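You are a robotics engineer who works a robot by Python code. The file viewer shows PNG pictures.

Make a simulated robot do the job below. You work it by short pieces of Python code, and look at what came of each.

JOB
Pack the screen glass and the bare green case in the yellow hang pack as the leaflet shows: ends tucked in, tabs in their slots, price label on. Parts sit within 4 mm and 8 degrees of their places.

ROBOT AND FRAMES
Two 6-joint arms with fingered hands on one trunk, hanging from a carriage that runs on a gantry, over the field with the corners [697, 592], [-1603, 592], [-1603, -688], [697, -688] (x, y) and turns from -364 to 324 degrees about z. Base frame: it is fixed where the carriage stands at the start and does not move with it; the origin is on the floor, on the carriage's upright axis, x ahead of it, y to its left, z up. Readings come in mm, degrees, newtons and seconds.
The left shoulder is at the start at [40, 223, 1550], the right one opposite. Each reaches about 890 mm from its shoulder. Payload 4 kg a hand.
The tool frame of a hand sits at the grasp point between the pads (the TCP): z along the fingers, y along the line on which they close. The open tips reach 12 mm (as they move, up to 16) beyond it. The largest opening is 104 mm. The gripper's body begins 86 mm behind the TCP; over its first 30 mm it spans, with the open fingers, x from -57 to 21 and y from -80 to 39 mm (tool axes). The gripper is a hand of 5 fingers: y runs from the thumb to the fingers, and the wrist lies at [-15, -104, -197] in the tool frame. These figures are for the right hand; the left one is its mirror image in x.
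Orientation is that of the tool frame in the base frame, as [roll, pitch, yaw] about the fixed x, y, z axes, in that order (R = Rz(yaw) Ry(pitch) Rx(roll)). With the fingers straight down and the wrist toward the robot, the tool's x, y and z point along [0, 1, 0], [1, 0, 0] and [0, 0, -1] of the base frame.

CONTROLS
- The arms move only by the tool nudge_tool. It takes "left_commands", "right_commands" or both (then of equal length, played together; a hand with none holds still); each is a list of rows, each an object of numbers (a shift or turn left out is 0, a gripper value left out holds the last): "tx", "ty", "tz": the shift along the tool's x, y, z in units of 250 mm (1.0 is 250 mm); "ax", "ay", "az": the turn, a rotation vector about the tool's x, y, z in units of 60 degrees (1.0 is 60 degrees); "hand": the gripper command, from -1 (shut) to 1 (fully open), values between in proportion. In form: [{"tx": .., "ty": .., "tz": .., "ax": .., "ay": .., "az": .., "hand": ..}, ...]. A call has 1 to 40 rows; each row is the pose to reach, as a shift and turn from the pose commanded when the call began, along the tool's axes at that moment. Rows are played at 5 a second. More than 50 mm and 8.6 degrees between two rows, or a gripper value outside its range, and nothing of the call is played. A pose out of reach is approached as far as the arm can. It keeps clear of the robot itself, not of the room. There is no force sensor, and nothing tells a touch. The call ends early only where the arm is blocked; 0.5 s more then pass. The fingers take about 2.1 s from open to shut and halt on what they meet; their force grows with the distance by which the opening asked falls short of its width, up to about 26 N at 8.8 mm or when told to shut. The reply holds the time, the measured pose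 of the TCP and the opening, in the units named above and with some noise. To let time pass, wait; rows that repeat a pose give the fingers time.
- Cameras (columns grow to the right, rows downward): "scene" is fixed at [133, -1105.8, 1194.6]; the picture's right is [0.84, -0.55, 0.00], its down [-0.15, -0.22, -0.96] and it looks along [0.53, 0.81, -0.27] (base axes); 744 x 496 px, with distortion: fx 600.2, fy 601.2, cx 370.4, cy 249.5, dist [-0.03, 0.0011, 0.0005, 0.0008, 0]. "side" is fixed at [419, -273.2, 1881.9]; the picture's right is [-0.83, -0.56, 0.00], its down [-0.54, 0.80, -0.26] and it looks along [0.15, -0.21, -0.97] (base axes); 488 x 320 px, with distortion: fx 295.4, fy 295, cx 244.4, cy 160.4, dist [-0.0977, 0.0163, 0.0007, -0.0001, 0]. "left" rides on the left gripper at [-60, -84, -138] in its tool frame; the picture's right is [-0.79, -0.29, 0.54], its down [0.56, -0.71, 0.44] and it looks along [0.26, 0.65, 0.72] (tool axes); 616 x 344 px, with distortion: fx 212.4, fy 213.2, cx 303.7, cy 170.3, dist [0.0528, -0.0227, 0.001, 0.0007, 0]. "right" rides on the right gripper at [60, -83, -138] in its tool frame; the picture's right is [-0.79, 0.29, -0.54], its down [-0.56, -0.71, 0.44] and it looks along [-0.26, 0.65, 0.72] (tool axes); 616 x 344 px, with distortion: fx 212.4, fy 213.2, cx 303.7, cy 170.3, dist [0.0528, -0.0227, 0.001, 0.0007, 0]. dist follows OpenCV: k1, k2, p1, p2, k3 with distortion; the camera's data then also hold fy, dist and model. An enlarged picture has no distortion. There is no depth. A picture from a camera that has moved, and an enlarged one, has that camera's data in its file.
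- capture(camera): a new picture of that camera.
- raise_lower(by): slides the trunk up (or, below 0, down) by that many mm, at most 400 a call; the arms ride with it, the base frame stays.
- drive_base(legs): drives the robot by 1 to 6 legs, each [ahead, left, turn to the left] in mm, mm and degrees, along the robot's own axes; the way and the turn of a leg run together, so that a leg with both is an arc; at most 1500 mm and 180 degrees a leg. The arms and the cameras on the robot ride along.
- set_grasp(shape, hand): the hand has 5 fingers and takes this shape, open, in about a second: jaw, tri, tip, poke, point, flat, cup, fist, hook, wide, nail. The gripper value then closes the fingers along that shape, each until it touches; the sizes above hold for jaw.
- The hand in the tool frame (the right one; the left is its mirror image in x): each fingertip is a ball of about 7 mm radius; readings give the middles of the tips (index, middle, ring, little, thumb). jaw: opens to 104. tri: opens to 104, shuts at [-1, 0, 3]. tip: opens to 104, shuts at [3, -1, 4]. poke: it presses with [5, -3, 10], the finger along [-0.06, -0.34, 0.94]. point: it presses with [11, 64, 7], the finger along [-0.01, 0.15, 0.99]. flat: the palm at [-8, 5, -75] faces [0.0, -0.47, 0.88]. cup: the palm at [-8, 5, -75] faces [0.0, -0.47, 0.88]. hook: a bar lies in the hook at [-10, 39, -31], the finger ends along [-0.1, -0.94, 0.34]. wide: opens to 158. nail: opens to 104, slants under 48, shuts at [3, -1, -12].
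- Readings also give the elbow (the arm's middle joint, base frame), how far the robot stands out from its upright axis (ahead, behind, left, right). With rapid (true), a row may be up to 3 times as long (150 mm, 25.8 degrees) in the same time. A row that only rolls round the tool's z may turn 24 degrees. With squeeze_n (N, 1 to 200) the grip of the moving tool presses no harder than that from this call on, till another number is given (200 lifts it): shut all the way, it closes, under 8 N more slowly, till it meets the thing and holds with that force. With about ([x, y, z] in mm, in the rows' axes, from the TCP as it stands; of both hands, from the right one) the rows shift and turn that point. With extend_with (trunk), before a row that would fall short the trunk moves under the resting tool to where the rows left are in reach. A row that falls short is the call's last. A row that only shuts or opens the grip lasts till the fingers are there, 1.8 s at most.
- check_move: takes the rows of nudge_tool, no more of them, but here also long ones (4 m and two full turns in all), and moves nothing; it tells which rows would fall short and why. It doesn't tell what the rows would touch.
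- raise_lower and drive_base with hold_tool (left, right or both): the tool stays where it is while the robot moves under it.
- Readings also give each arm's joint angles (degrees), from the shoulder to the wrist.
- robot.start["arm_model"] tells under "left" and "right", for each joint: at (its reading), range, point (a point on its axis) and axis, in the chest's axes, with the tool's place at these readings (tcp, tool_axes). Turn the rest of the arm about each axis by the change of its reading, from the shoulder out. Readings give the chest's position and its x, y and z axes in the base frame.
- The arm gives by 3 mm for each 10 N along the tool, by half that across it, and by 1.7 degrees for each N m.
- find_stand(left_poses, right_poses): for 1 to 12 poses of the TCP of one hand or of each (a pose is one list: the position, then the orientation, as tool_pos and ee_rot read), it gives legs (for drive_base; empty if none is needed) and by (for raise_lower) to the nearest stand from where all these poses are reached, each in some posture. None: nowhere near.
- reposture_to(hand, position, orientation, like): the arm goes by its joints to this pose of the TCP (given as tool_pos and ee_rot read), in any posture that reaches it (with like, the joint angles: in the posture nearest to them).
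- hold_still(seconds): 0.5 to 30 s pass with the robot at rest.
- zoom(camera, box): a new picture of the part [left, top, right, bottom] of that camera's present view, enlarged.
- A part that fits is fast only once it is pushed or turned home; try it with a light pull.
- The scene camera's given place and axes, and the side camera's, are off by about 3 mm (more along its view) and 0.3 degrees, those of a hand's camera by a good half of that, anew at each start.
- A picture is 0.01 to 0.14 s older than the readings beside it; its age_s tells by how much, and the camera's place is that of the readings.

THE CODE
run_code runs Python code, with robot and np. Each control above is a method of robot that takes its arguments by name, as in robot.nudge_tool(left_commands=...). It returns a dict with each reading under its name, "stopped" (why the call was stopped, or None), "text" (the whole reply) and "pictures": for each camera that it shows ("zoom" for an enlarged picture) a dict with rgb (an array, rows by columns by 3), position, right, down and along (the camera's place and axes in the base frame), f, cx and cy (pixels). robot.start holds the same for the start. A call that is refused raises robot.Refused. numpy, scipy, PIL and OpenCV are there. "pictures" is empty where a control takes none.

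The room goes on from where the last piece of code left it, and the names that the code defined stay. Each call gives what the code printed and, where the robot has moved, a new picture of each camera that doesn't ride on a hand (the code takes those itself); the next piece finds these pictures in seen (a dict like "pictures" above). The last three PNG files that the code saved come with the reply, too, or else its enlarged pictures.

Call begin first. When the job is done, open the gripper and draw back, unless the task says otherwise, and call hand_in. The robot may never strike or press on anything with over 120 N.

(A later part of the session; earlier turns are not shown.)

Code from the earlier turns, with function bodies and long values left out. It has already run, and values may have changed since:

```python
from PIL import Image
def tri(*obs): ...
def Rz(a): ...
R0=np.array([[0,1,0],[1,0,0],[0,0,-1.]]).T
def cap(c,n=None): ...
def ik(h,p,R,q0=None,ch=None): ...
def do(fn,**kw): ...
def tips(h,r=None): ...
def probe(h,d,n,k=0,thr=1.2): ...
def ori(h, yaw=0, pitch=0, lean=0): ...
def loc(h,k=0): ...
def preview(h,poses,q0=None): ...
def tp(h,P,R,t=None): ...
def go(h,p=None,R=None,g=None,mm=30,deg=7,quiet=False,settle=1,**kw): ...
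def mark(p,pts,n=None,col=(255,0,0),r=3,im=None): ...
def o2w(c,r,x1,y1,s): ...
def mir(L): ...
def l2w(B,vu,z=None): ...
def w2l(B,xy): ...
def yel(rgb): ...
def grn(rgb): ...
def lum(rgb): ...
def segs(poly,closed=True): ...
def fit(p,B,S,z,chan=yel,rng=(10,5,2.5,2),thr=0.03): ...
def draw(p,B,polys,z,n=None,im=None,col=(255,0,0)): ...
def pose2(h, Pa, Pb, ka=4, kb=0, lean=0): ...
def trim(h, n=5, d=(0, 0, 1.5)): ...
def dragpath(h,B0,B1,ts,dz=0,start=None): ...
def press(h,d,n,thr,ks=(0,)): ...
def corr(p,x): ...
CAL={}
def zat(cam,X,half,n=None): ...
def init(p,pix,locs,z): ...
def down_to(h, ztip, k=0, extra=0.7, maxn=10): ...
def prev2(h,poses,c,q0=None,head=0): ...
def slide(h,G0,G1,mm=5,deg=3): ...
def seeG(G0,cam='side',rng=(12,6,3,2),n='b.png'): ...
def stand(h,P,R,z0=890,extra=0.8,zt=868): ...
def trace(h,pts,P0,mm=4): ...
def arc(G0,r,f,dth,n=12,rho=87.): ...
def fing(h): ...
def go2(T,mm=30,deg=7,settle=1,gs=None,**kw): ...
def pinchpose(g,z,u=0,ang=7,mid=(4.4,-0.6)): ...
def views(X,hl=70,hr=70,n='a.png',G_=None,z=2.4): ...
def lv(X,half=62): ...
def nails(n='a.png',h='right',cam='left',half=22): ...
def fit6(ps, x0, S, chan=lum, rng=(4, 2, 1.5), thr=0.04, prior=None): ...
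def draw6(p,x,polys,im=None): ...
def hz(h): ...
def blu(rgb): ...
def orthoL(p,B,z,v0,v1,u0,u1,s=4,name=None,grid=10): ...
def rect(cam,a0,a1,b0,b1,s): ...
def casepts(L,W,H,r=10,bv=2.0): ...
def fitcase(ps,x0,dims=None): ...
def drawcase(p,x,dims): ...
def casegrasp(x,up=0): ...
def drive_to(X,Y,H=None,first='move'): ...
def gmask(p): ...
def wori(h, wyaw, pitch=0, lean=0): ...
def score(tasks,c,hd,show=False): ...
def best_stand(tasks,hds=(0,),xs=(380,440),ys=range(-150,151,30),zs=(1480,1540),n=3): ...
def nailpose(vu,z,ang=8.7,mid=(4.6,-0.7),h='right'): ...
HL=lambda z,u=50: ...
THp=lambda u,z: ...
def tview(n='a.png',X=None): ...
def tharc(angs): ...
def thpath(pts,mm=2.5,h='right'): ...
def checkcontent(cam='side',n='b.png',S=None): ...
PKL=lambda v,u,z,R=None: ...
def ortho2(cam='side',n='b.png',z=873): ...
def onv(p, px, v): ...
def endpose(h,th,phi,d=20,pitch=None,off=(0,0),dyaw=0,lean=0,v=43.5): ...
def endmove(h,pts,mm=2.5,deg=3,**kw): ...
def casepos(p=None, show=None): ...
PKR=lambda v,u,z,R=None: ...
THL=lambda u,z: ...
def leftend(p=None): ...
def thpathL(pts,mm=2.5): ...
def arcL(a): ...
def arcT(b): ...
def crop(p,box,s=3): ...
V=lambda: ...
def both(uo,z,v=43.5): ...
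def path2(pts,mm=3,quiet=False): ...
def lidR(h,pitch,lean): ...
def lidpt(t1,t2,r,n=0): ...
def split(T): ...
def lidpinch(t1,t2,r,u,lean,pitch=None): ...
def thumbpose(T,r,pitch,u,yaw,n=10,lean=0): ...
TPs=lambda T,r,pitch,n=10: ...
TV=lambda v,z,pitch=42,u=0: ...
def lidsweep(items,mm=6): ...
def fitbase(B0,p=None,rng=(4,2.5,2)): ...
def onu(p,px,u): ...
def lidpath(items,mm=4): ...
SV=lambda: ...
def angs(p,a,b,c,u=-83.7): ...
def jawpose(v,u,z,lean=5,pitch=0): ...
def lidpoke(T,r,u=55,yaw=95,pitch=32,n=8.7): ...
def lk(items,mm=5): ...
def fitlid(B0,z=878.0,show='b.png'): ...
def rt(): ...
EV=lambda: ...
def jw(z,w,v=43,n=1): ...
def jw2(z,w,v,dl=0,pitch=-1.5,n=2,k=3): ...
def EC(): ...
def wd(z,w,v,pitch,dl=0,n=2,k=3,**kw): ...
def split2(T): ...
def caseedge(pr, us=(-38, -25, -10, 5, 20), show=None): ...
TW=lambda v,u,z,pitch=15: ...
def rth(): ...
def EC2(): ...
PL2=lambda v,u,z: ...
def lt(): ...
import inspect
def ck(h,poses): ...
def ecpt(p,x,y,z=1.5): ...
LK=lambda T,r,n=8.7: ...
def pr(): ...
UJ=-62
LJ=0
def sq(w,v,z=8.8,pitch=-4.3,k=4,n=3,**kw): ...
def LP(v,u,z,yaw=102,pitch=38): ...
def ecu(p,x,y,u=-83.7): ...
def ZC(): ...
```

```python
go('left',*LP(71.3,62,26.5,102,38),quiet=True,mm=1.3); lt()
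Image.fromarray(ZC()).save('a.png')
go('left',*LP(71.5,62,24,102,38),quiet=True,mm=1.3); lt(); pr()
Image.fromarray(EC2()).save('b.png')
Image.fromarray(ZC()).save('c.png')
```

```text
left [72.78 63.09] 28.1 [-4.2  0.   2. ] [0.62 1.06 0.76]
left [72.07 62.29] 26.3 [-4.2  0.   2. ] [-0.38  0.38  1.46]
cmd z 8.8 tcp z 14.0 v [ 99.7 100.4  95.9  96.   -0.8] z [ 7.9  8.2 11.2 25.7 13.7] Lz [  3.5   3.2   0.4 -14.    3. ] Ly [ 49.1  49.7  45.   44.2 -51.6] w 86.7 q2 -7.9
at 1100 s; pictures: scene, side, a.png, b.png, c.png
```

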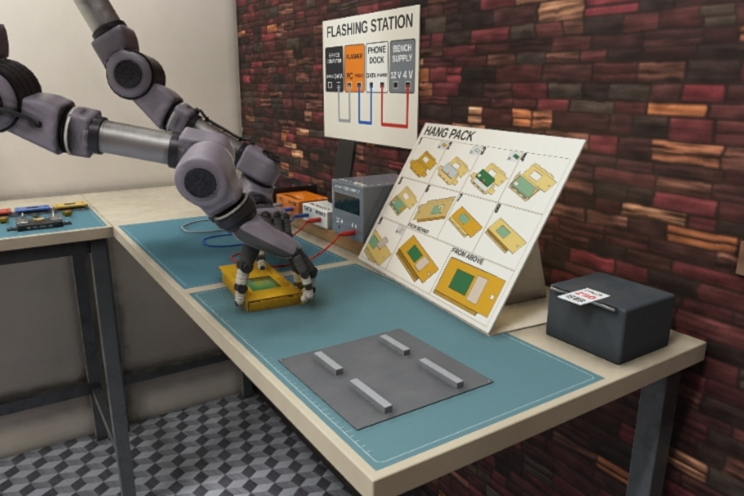

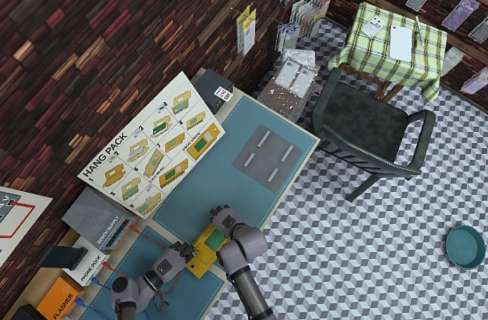

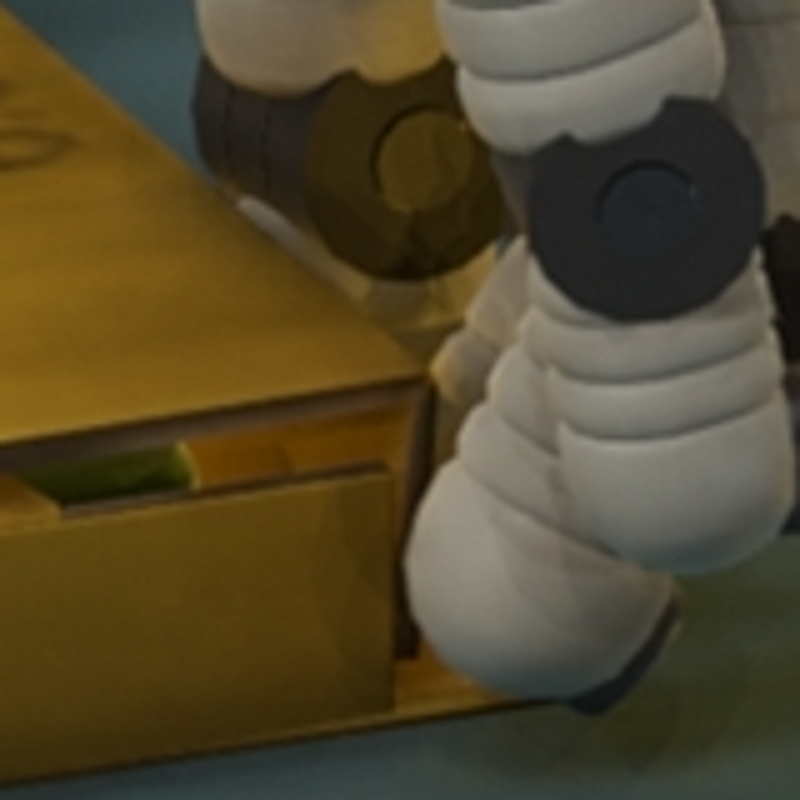

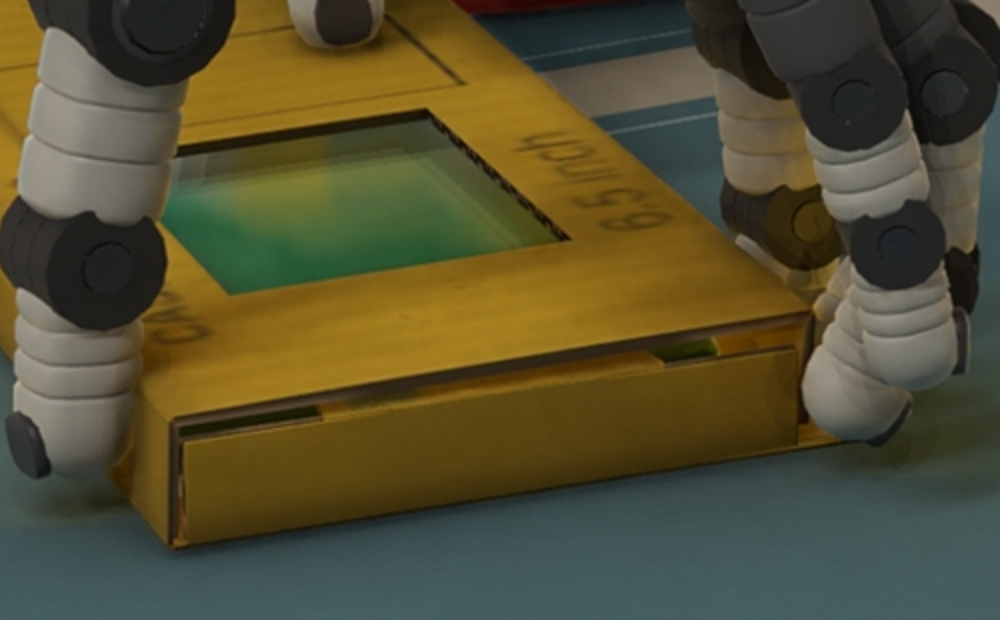

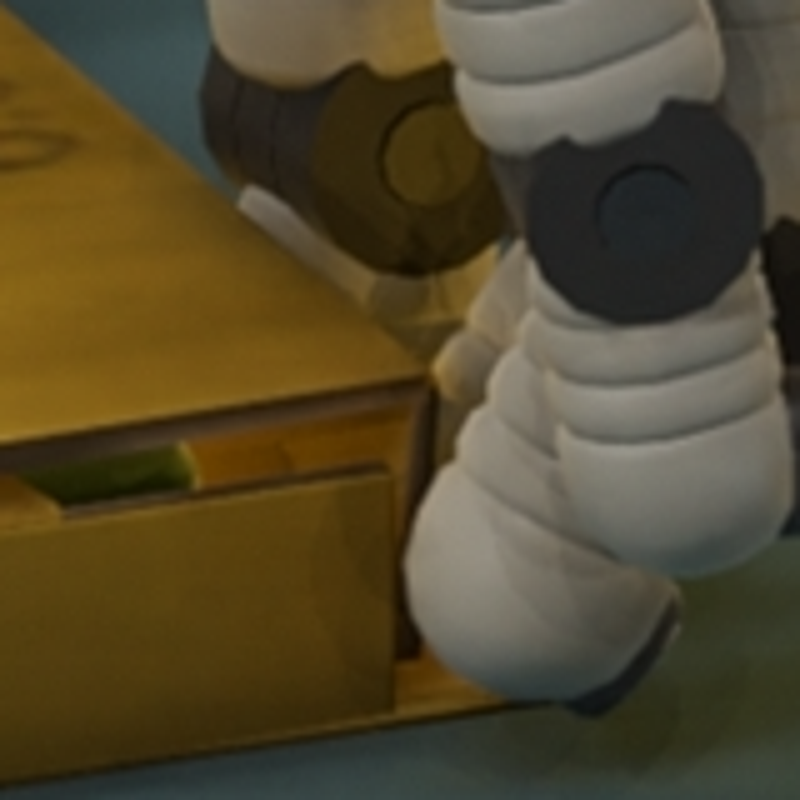

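```python
go('left',*LP(71.5,62,21.5,102,38),quiet=True,mm=1.3); lt()
Image.fromarray(ZC()).save('a.png')
go('left',*LP(71.5,62,19.5,102,38),quiet=True,mm=1.3); lt(); pr()
Image.fromarray(EC2()).save('b.png')
Image.fromarray(ZC()).save('c.png')
```

```text
left [73.51 61.23] 25.4 [-4.2  0.   2. ] [ 0.92 -0.82  3.06]
left [71.53 60.22] 23.5 [-5.6  2.5  4.5] [0.92 1.58 3.56]
cmd z 8.8 tcp z 14.1 v [100.1 100.7  96.2  96.2   0.1] z [ 8.   8.3 11.4 25.9 12.5] Lz [  3.5   3.2   0.4 -14.    4.3] Ly [ 49.1  49.7  45.   44.2 -51. ] w 87.8 q2 -8.0
at 1102 s; pictures: scene, side, a.png, b.png, c.png
```

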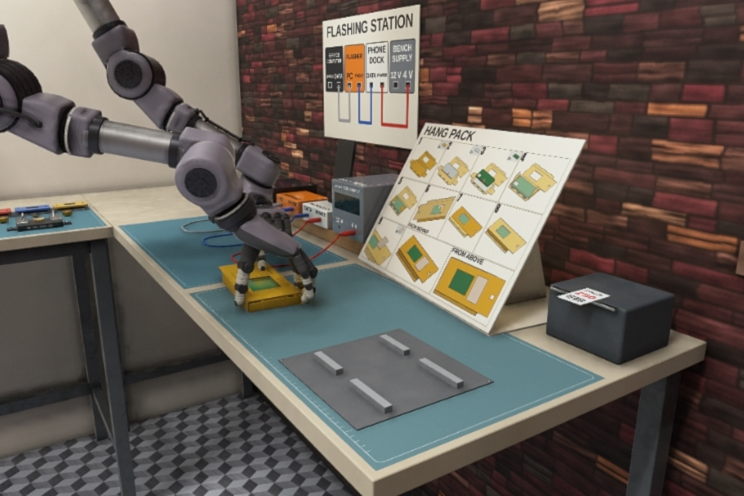

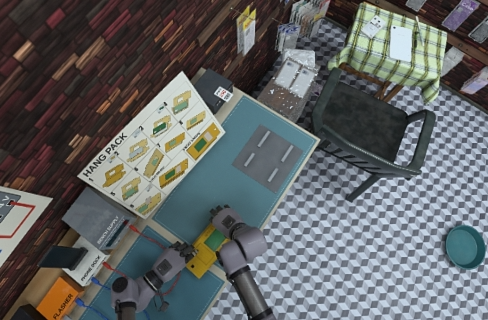

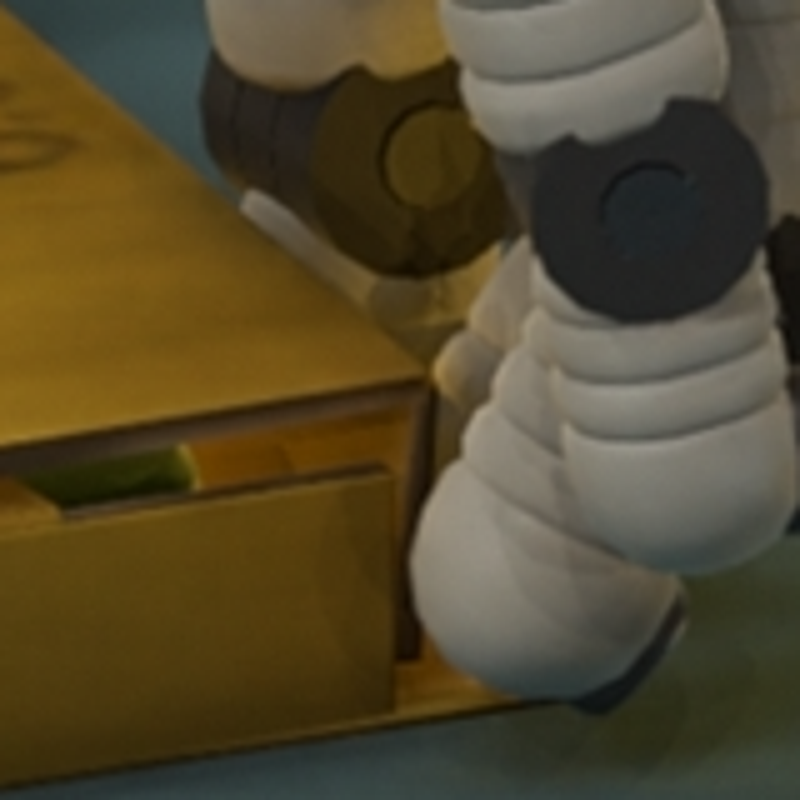

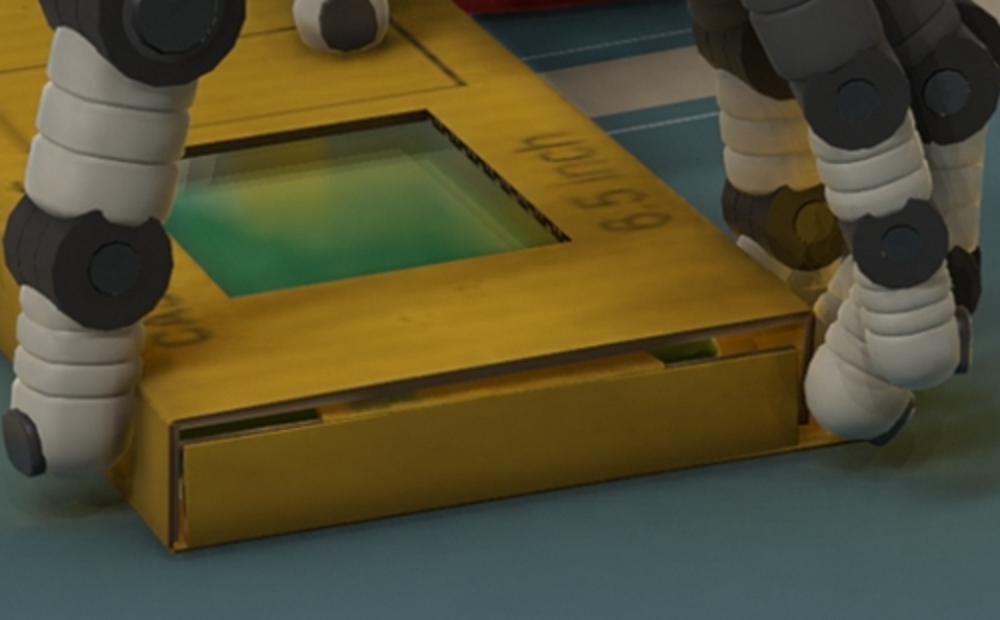

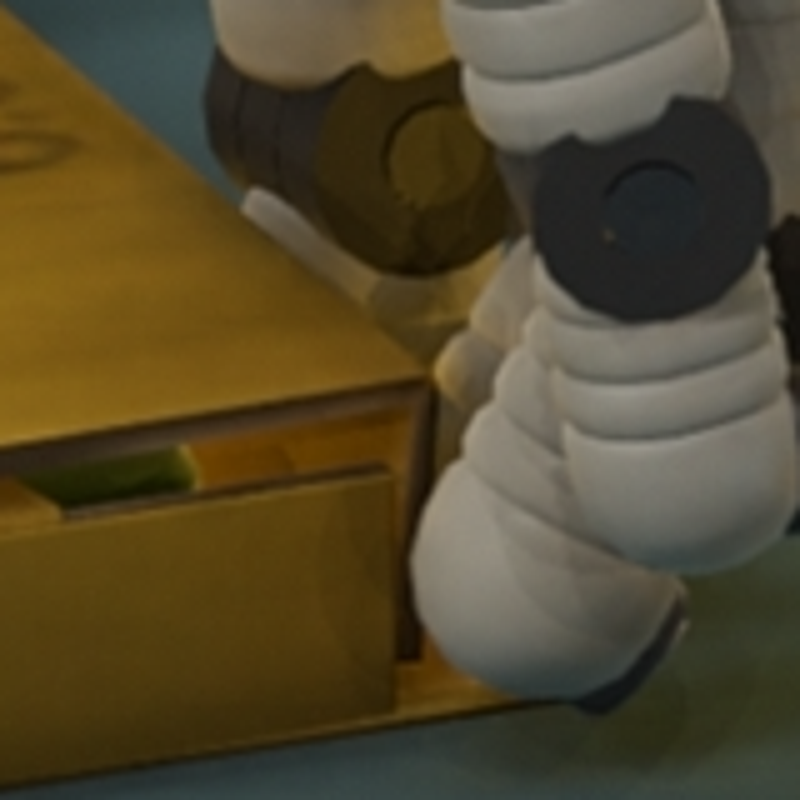

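```python
go('left',*LP(71,62,23,102,38),quiet=True,mm=1.3); lt()
sq(91,45.6,k=1)
Image.fromarray(ZC()).save('a.png')
sq(96,43.5,k=1); lt()
Image.fromarray(EC2()).save('b.png')
Image.fromarray(ZC()).save('c.png')
```

```text
left [69.4  59.58] 24.7 [-5.6  2.5  4.5] [-0.78  1.12  1.26]
cmd z 8.8 tcp z 14.3 v [ 99.3 100.2  94.7  95.6  -3.6] z [ 7.5  9.4 11.9 25.8 14.8] Lz [  4.1   2.2   0.  -13.9   2.4] Ly [ 50.4  51.2  45.5  45.6 -52.7] w 89.6 q2 -7.9
cmd z 8.8 tcp z 14.4 v [99.3 99.5 96.  93.4 -6.6] z [ 6.7  7.5 11.7 25.8 14. ] Lz [  4.8   4.    0.  -13.9   3.4] Ly [ 52.6  52.7  49.   45.6 -53.6] w 95.0 q2 -7.9
left [69.44 59.14] 24.4 [-6.5  3.2  3.8] [ 0.12  0.62 -0.04]
at 1105 s; pictures: scene, side, a.png, b.png, c.png
```

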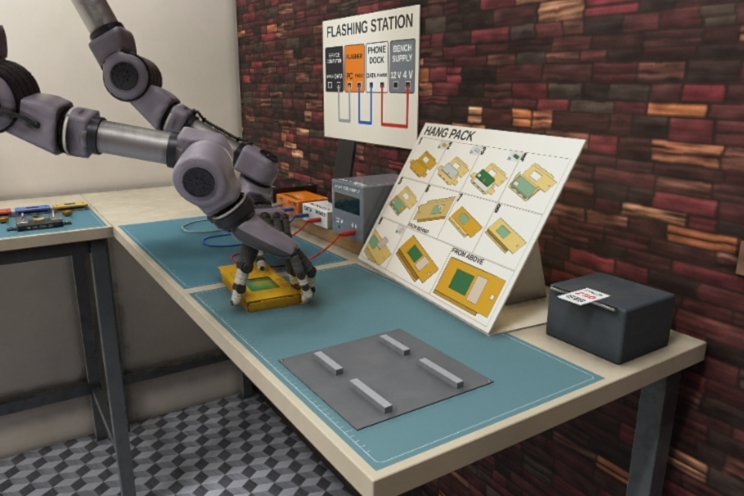

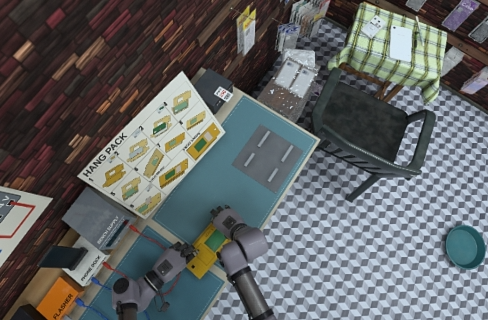

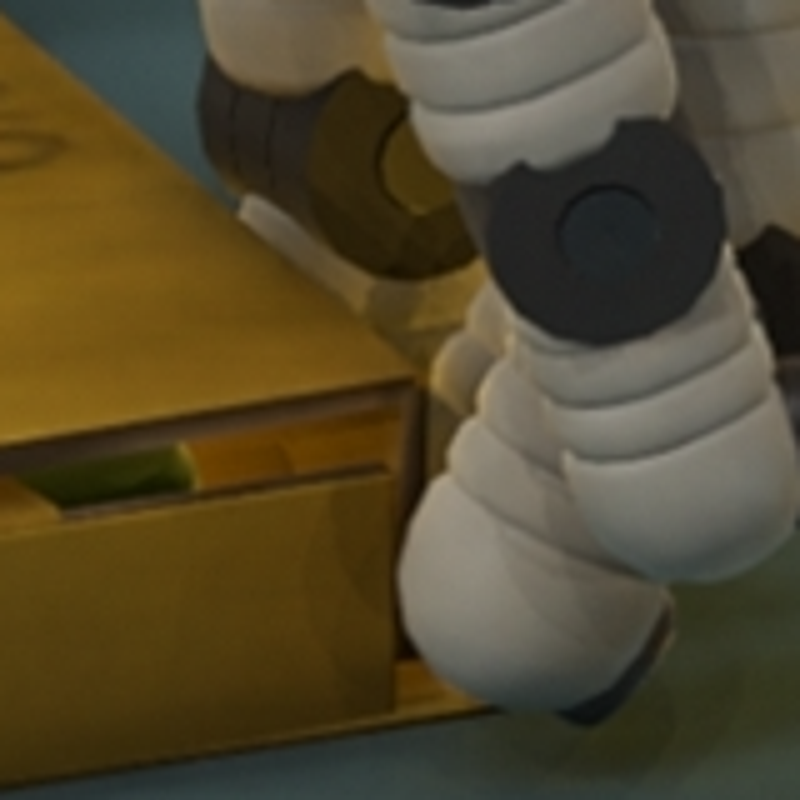

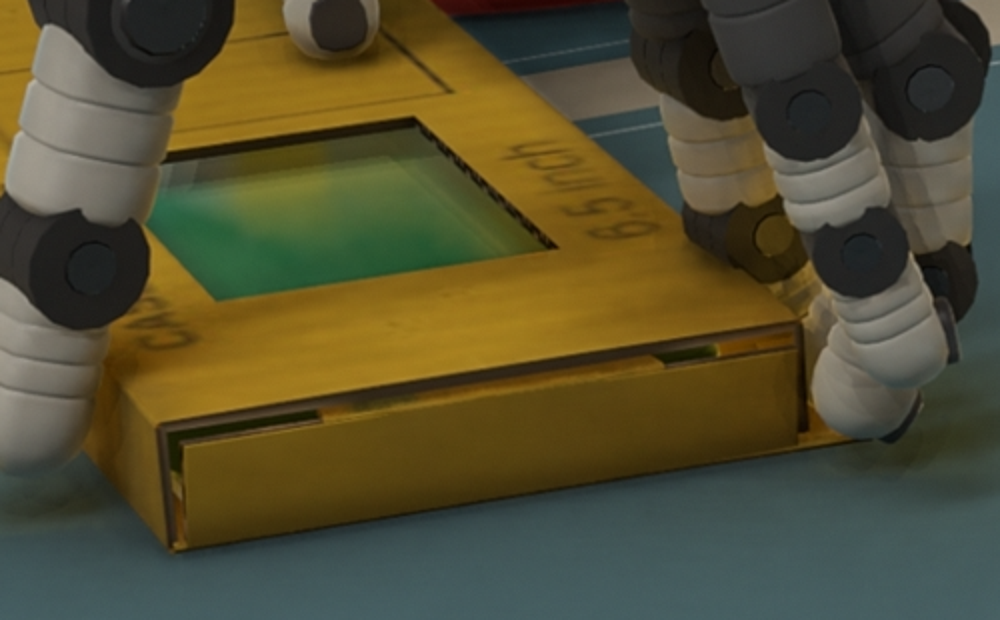

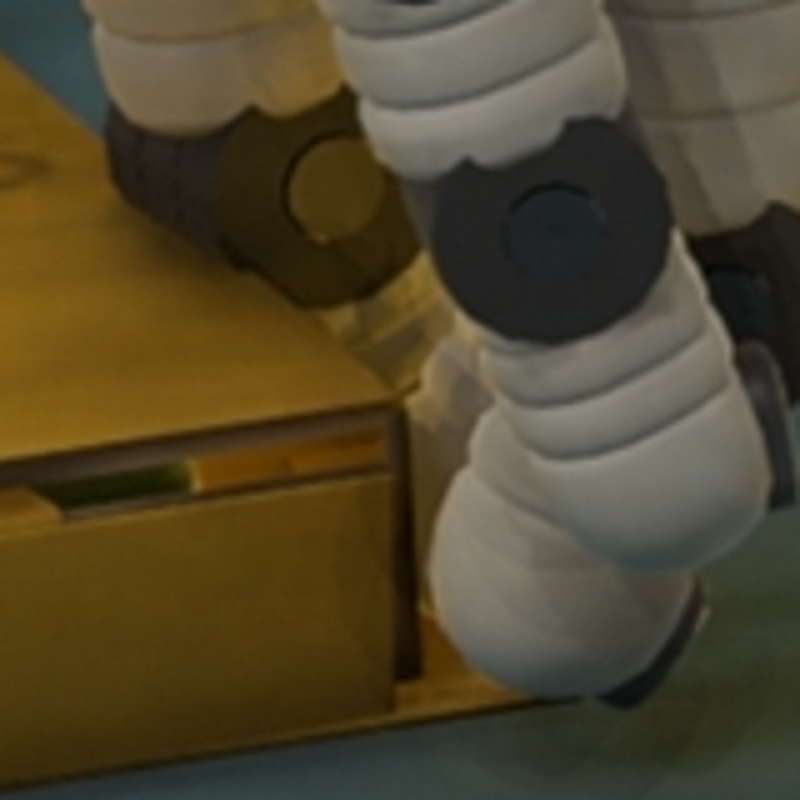

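```python
go('left',*LP(71,62,18.5,102,38),quiet=True,mm=1.5); lt()
Image.fromarray(ZC()).save('a.png')
go('right',*jawpose(44.5,UJ,16,LJ,-4),quiet=True,mm=2); pr()
go('right',*jawpose(47.5,UJ,22,LJ,-3),g=112/79-1,quiet=True,mm=2,settle=2); pr()
go('right',*jawpose(47.5,UJ,70,3,5),quiet=True,mm=12); pr(); lt()
Image.fromarray(EC2()).save('b.png')
Image.fromarray(ZC()).save('c.png')
```

```text
left [70.38 58.85] 22.1 [-6.5  3.2  3.8] [1.02 0.22 2.16]
cmd z 16.0 tcp z 16.2 v [ 98.8 101.4  94.9  93.5  -7.6] z [ 8.5  9.7 12.9 27.  16.5] Lz [  4.1   2.7   0.  -14.    3.4] Ly [ 53.   55.6  49.   46.7 -53.6] w 94.9 q2 -8.2
cmd z 22.0 tcp z 22.8 v [106.6 110.7 110.6 106.1 -16. ] z [16.7 16.7 21.6 39.6 26.2] Lz [  2.8   2.6  -2.1 -19.7   0.2] Ly [ 59.   63.2  62.9  57.4 -63.9] w 109.1 q2 -8.4
cmd z 70.0 tcp z 70.6 v [107.1 111.5 111.  103.9 -15.5] z [73.1 72.6 76.2 92.1 65.3] Lz [  2.8   2.6  -2.1 -19.7   0.2] Ly [ 59.   63.2  62.9  57.  -63.9] w 109.1 q2 -6.5
left [70.71 58.59] 22.5 [-6.5  3.2  3.8] [ 1.32 -0.08  2.56]
at 1111 s; pictures: scene, side, a.png, b.png, c.png
```

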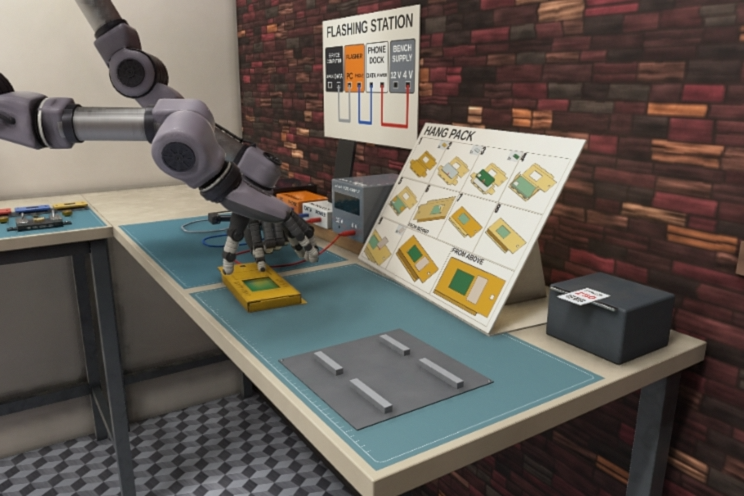

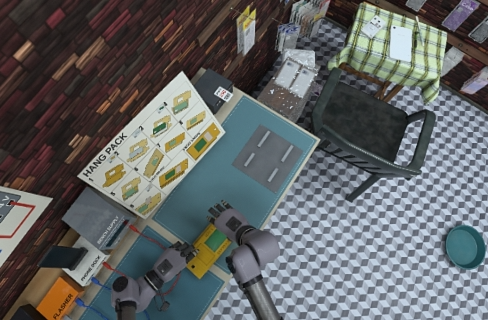

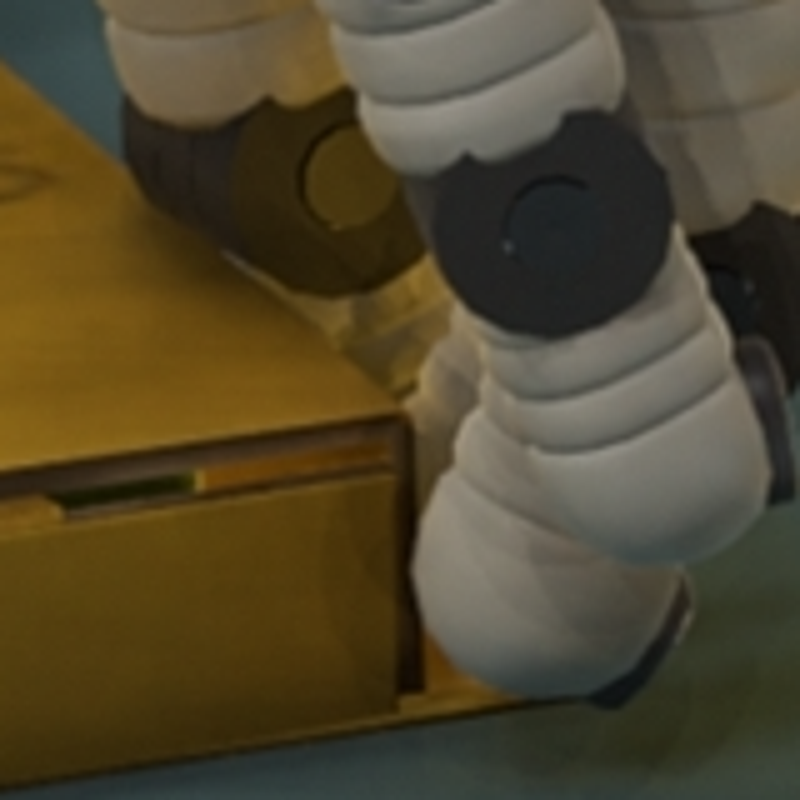

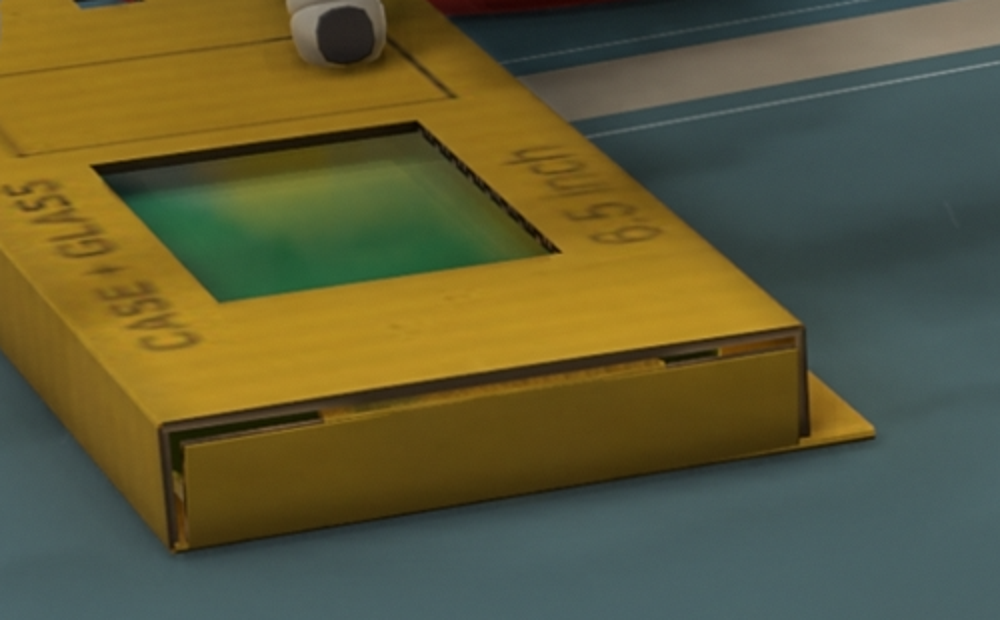

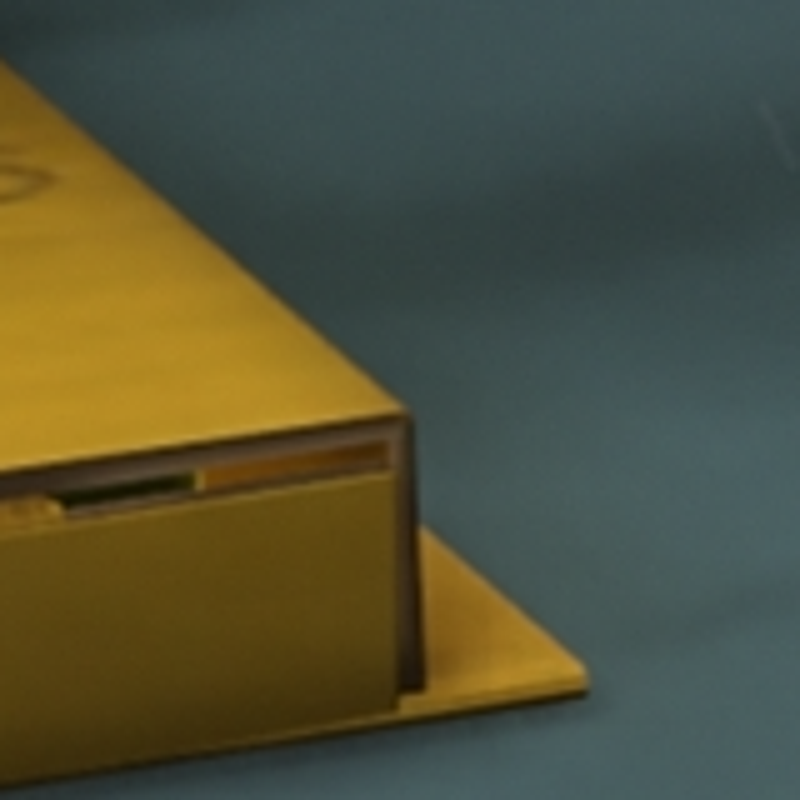

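```python
go('left',*LP(71,62,27,102,38),quiet=True,mm=1.5); lt()
Image.fromarray(ZC()).save('a.png')
go('left',*LP(71,66,50,102,38),quiet=True,mm=6); lt()
do('hold_still',seconds=3)
Image.fromarray(EC2()).save('b.png')
Image.fromarray(ZC()).save('c.png')
```

```text
left [73.65 60.8 ] 26.8 [-4.7 -0.2  3.3] [ 2.12 -0.78  0.06]
left [70.96 64.73] 50.1 [-4.7 -0.2  3.3] [-0.56 -0.55  0.36]
at 1118 s; pictures: scene, side, a.png, b.png, c.png
```

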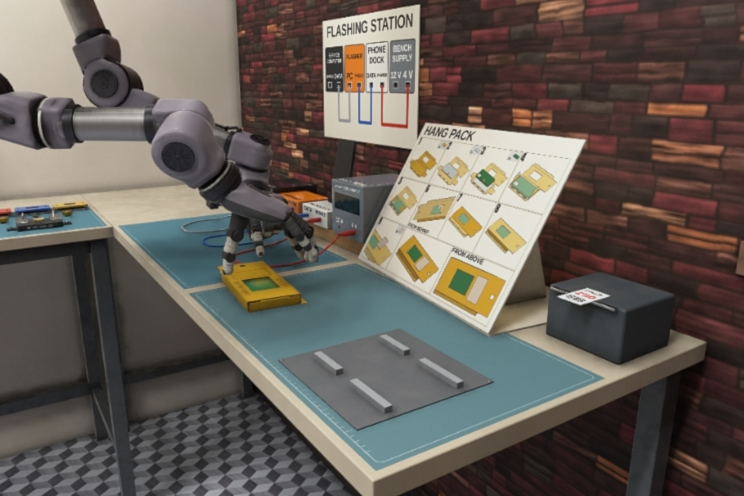

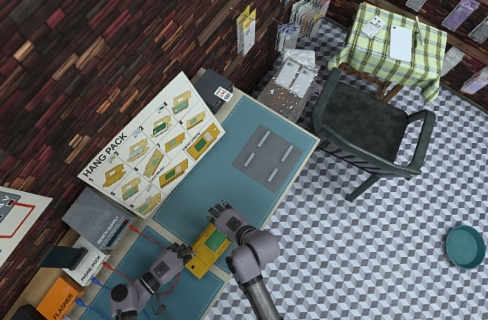

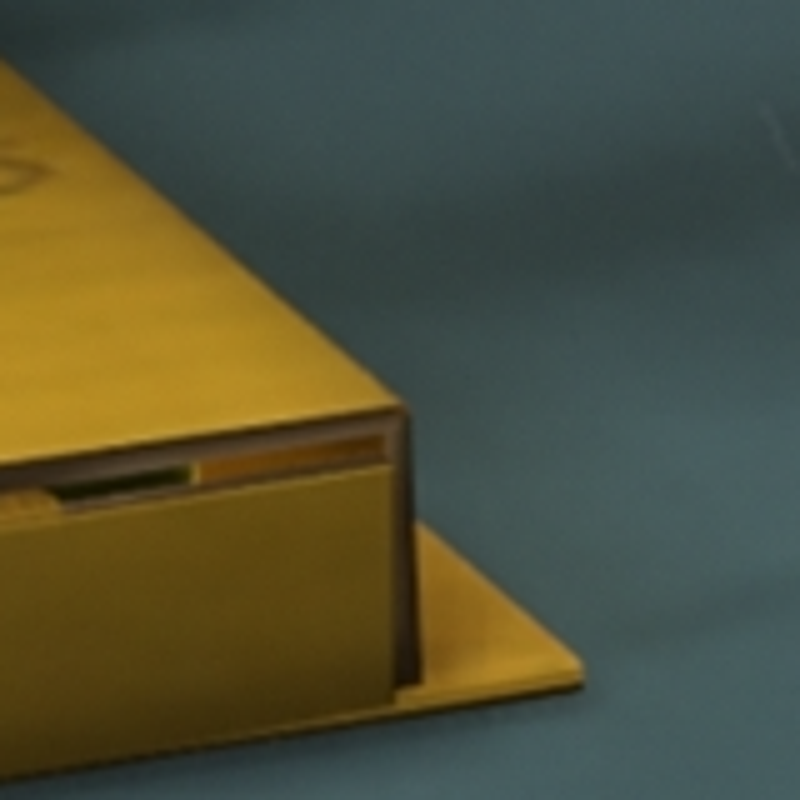

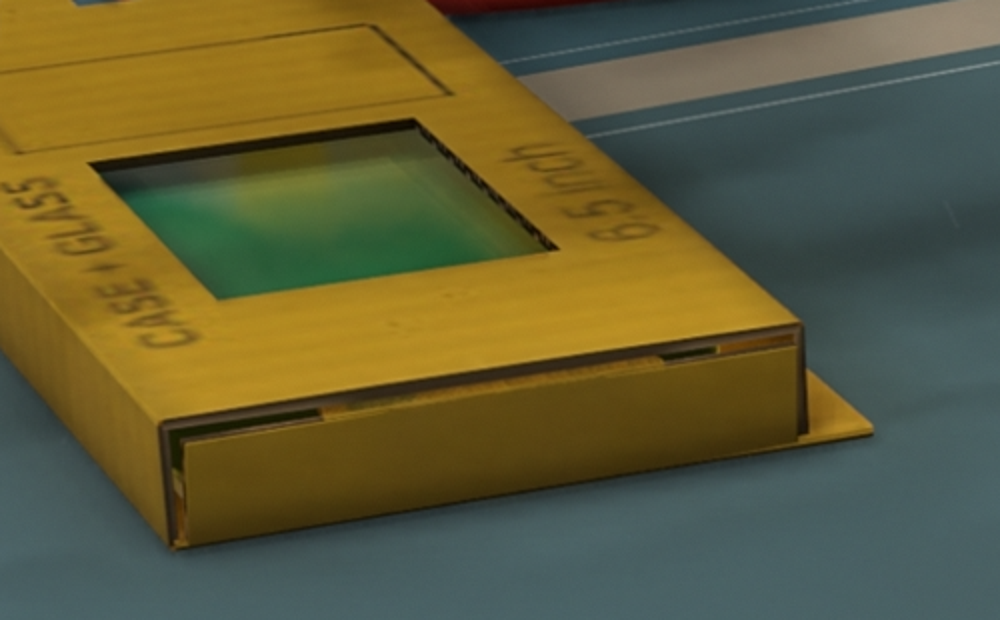

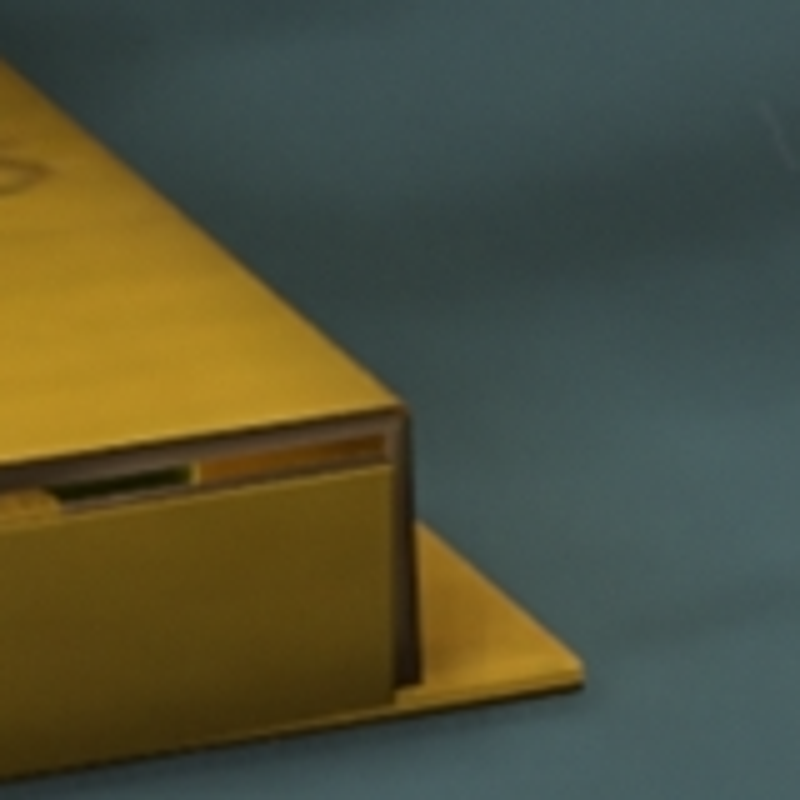

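```python
go('right',*jawpose(30,-80,120,8,25),quiet=True)
go('right',*jawpose(0,-130,150,10,30),quiet=True)
go('left',*PL2(115,150,70),quiet=True)
B=np.array([453.8,-202.4,-6.0])
p=zat('side',l2w(B,(45,0),863),170)
a=orthoL(p,B,878.3,-20,125,-115,135,s=4,name='a.png')
q=cap('left'); Image.fromarray(q['rgb']).save('c.png')
z=zat('scene',np.array([770,-640,930.]),50); Image.fromarray(z['rgb']).save('b.png')
```

```text
at 1121 s; pictures: scene, side, a.png, c.png, b.png
```

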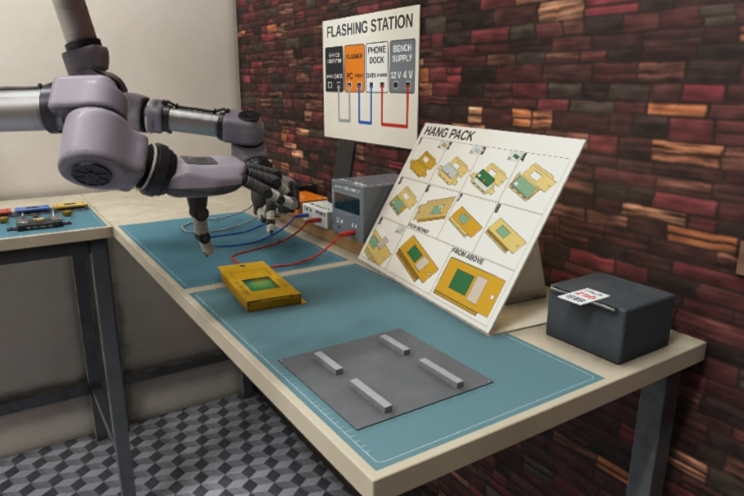

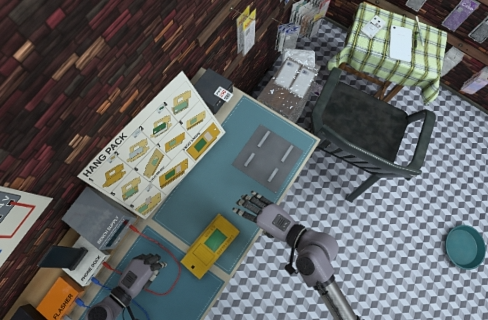

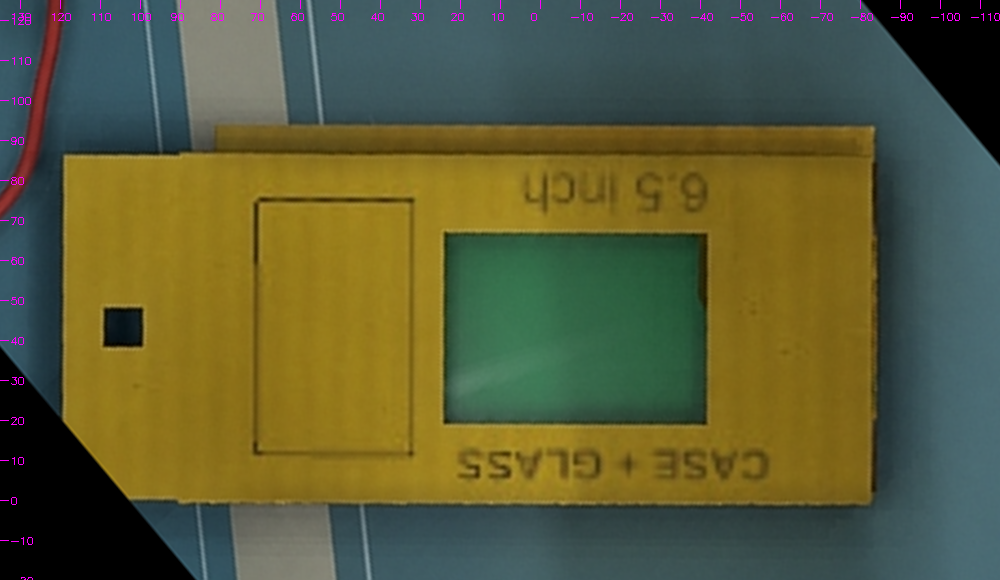

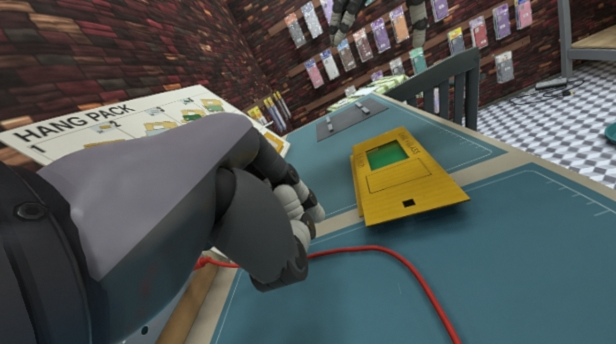

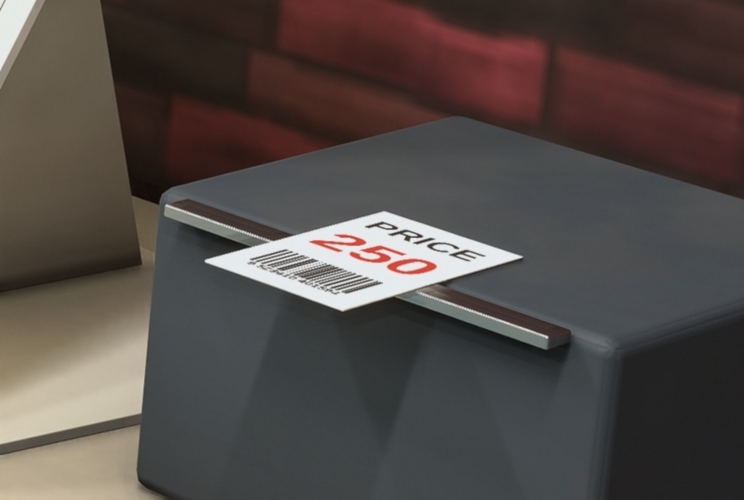

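```python
zs_=zat('scene',np.array([760,-640,930.]),45); zd=zat('side',np.array([760,-640,930.]),60)
Image.fromarray(zs_['rgb']).save('a.png'); Image.fromarray(zd['rgb']).resize((976,640),Image.BICUBIC).save('b.png')
l=robot.zoom(camera='scene',box=[360,220,520,327])['pictures']['zoom']; Image.fromarray(l['rgb']).save('c.png')
print(zs_['rgb'].shape, zd['rgb'].shape); print(CAL.keys())
```

```text
(500, 744, 3) (321, 488, 3)
dict_keys(['scene', 'side'])
at 1121 s; pictures: a.png, b.png, c.png
```

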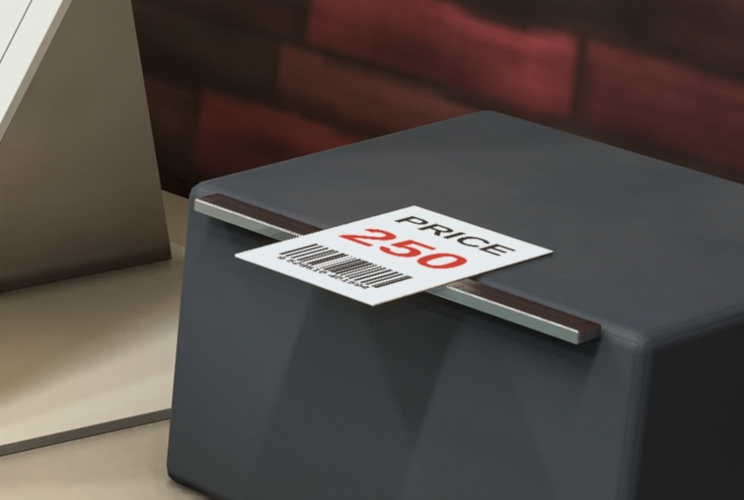

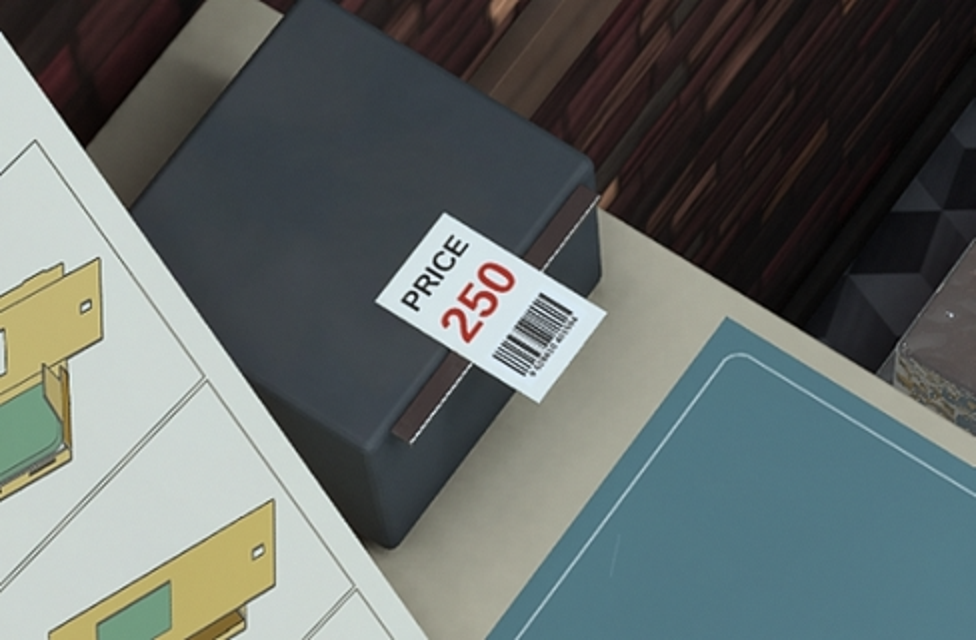

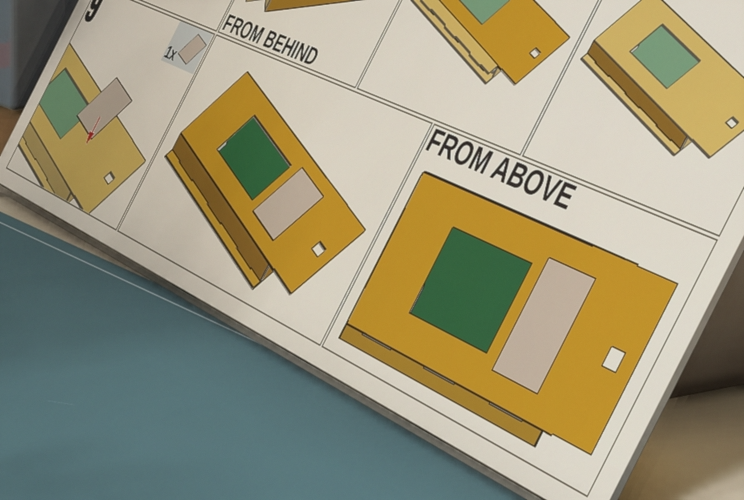

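```python
Cs={'nl':((235,254),(539,403)),'nr':((373,306),(606,313)),'fr':((553,251),(445,213)),'fl':((414,206),(375,301)),'barL':((195,200),(411,444)),'barR':((578,333),(599,197))}
LC={}
for k,(a,b) in Cs.items():
    X,e=tri((zs_,a),(zd,(b[0]/2-0.25,b[1]/2-0.25))); LC[k]=X; print(k,X.round(1),e)
for a,b in [('nl','nr'),('nr','fr'),('fr','fl'),('fl','nl')]: print(a,b,np.linalg.norm(LC[a]-LC[b]).round(1),np.degrees(np.arctan2(*(LC[b]-LC[a])[[1,0]])).round(1))
Bl=fitlid(B,878.3,None)
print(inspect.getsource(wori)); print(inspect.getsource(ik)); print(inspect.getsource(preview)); print(R0)
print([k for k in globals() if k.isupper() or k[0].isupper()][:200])
```

```text
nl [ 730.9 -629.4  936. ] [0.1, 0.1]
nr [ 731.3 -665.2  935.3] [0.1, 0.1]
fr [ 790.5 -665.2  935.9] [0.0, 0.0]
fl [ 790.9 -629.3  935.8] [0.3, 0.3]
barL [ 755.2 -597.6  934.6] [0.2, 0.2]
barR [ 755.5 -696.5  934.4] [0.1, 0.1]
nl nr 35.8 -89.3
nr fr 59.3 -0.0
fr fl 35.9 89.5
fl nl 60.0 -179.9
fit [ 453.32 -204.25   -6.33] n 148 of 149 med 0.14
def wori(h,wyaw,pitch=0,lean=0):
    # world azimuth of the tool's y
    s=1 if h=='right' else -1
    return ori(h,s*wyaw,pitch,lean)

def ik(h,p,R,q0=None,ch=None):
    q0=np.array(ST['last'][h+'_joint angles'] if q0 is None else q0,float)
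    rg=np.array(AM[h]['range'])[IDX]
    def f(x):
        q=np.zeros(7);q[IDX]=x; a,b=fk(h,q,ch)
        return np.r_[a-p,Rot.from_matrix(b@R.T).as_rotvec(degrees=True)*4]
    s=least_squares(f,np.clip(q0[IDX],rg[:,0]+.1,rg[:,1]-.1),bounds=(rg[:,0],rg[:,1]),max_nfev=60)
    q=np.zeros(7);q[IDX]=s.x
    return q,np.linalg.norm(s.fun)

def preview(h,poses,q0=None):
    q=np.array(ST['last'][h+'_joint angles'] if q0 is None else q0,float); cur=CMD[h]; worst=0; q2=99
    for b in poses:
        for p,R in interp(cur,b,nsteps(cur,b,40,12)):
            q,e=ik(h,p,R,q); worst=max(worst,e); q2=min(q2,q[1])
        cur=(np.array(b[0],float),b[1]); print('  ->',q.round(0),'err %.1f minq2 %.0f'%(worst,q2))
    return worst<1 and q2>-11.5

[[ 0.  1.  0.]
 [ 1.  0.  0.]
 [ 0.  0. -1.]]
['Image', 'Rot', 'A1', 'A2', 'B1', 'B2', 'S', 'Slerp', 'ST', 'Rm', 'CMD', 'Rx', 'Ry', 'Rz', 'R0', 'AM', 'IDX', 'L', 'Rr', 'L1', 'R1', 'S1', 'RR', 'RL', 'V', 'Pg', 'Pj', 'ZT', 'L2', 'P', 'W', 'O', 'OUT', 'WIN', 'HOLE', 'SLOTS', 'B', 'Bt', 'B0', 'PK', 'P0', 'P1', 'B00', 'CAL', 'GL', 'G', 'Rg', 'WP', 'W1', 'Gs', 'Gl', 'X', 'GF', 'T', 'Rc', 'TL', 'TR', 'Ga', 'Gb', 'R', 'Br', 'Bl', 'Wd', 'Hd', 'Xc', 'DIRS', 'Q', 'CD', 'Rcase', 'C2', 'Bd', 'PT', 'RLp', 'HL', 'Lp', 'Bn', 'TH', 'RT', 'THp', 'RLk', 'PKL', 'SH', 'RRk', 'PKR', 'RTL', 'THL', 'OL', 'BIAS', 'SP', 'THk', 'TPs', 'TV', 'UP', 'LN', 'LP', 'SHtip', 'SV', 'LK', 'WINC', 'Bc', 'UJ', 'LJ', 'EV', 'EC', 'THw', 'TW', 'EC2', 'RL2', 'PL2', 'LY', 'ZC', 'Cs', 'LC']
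at 1121 s; pictures: 1957_zoom.png
```

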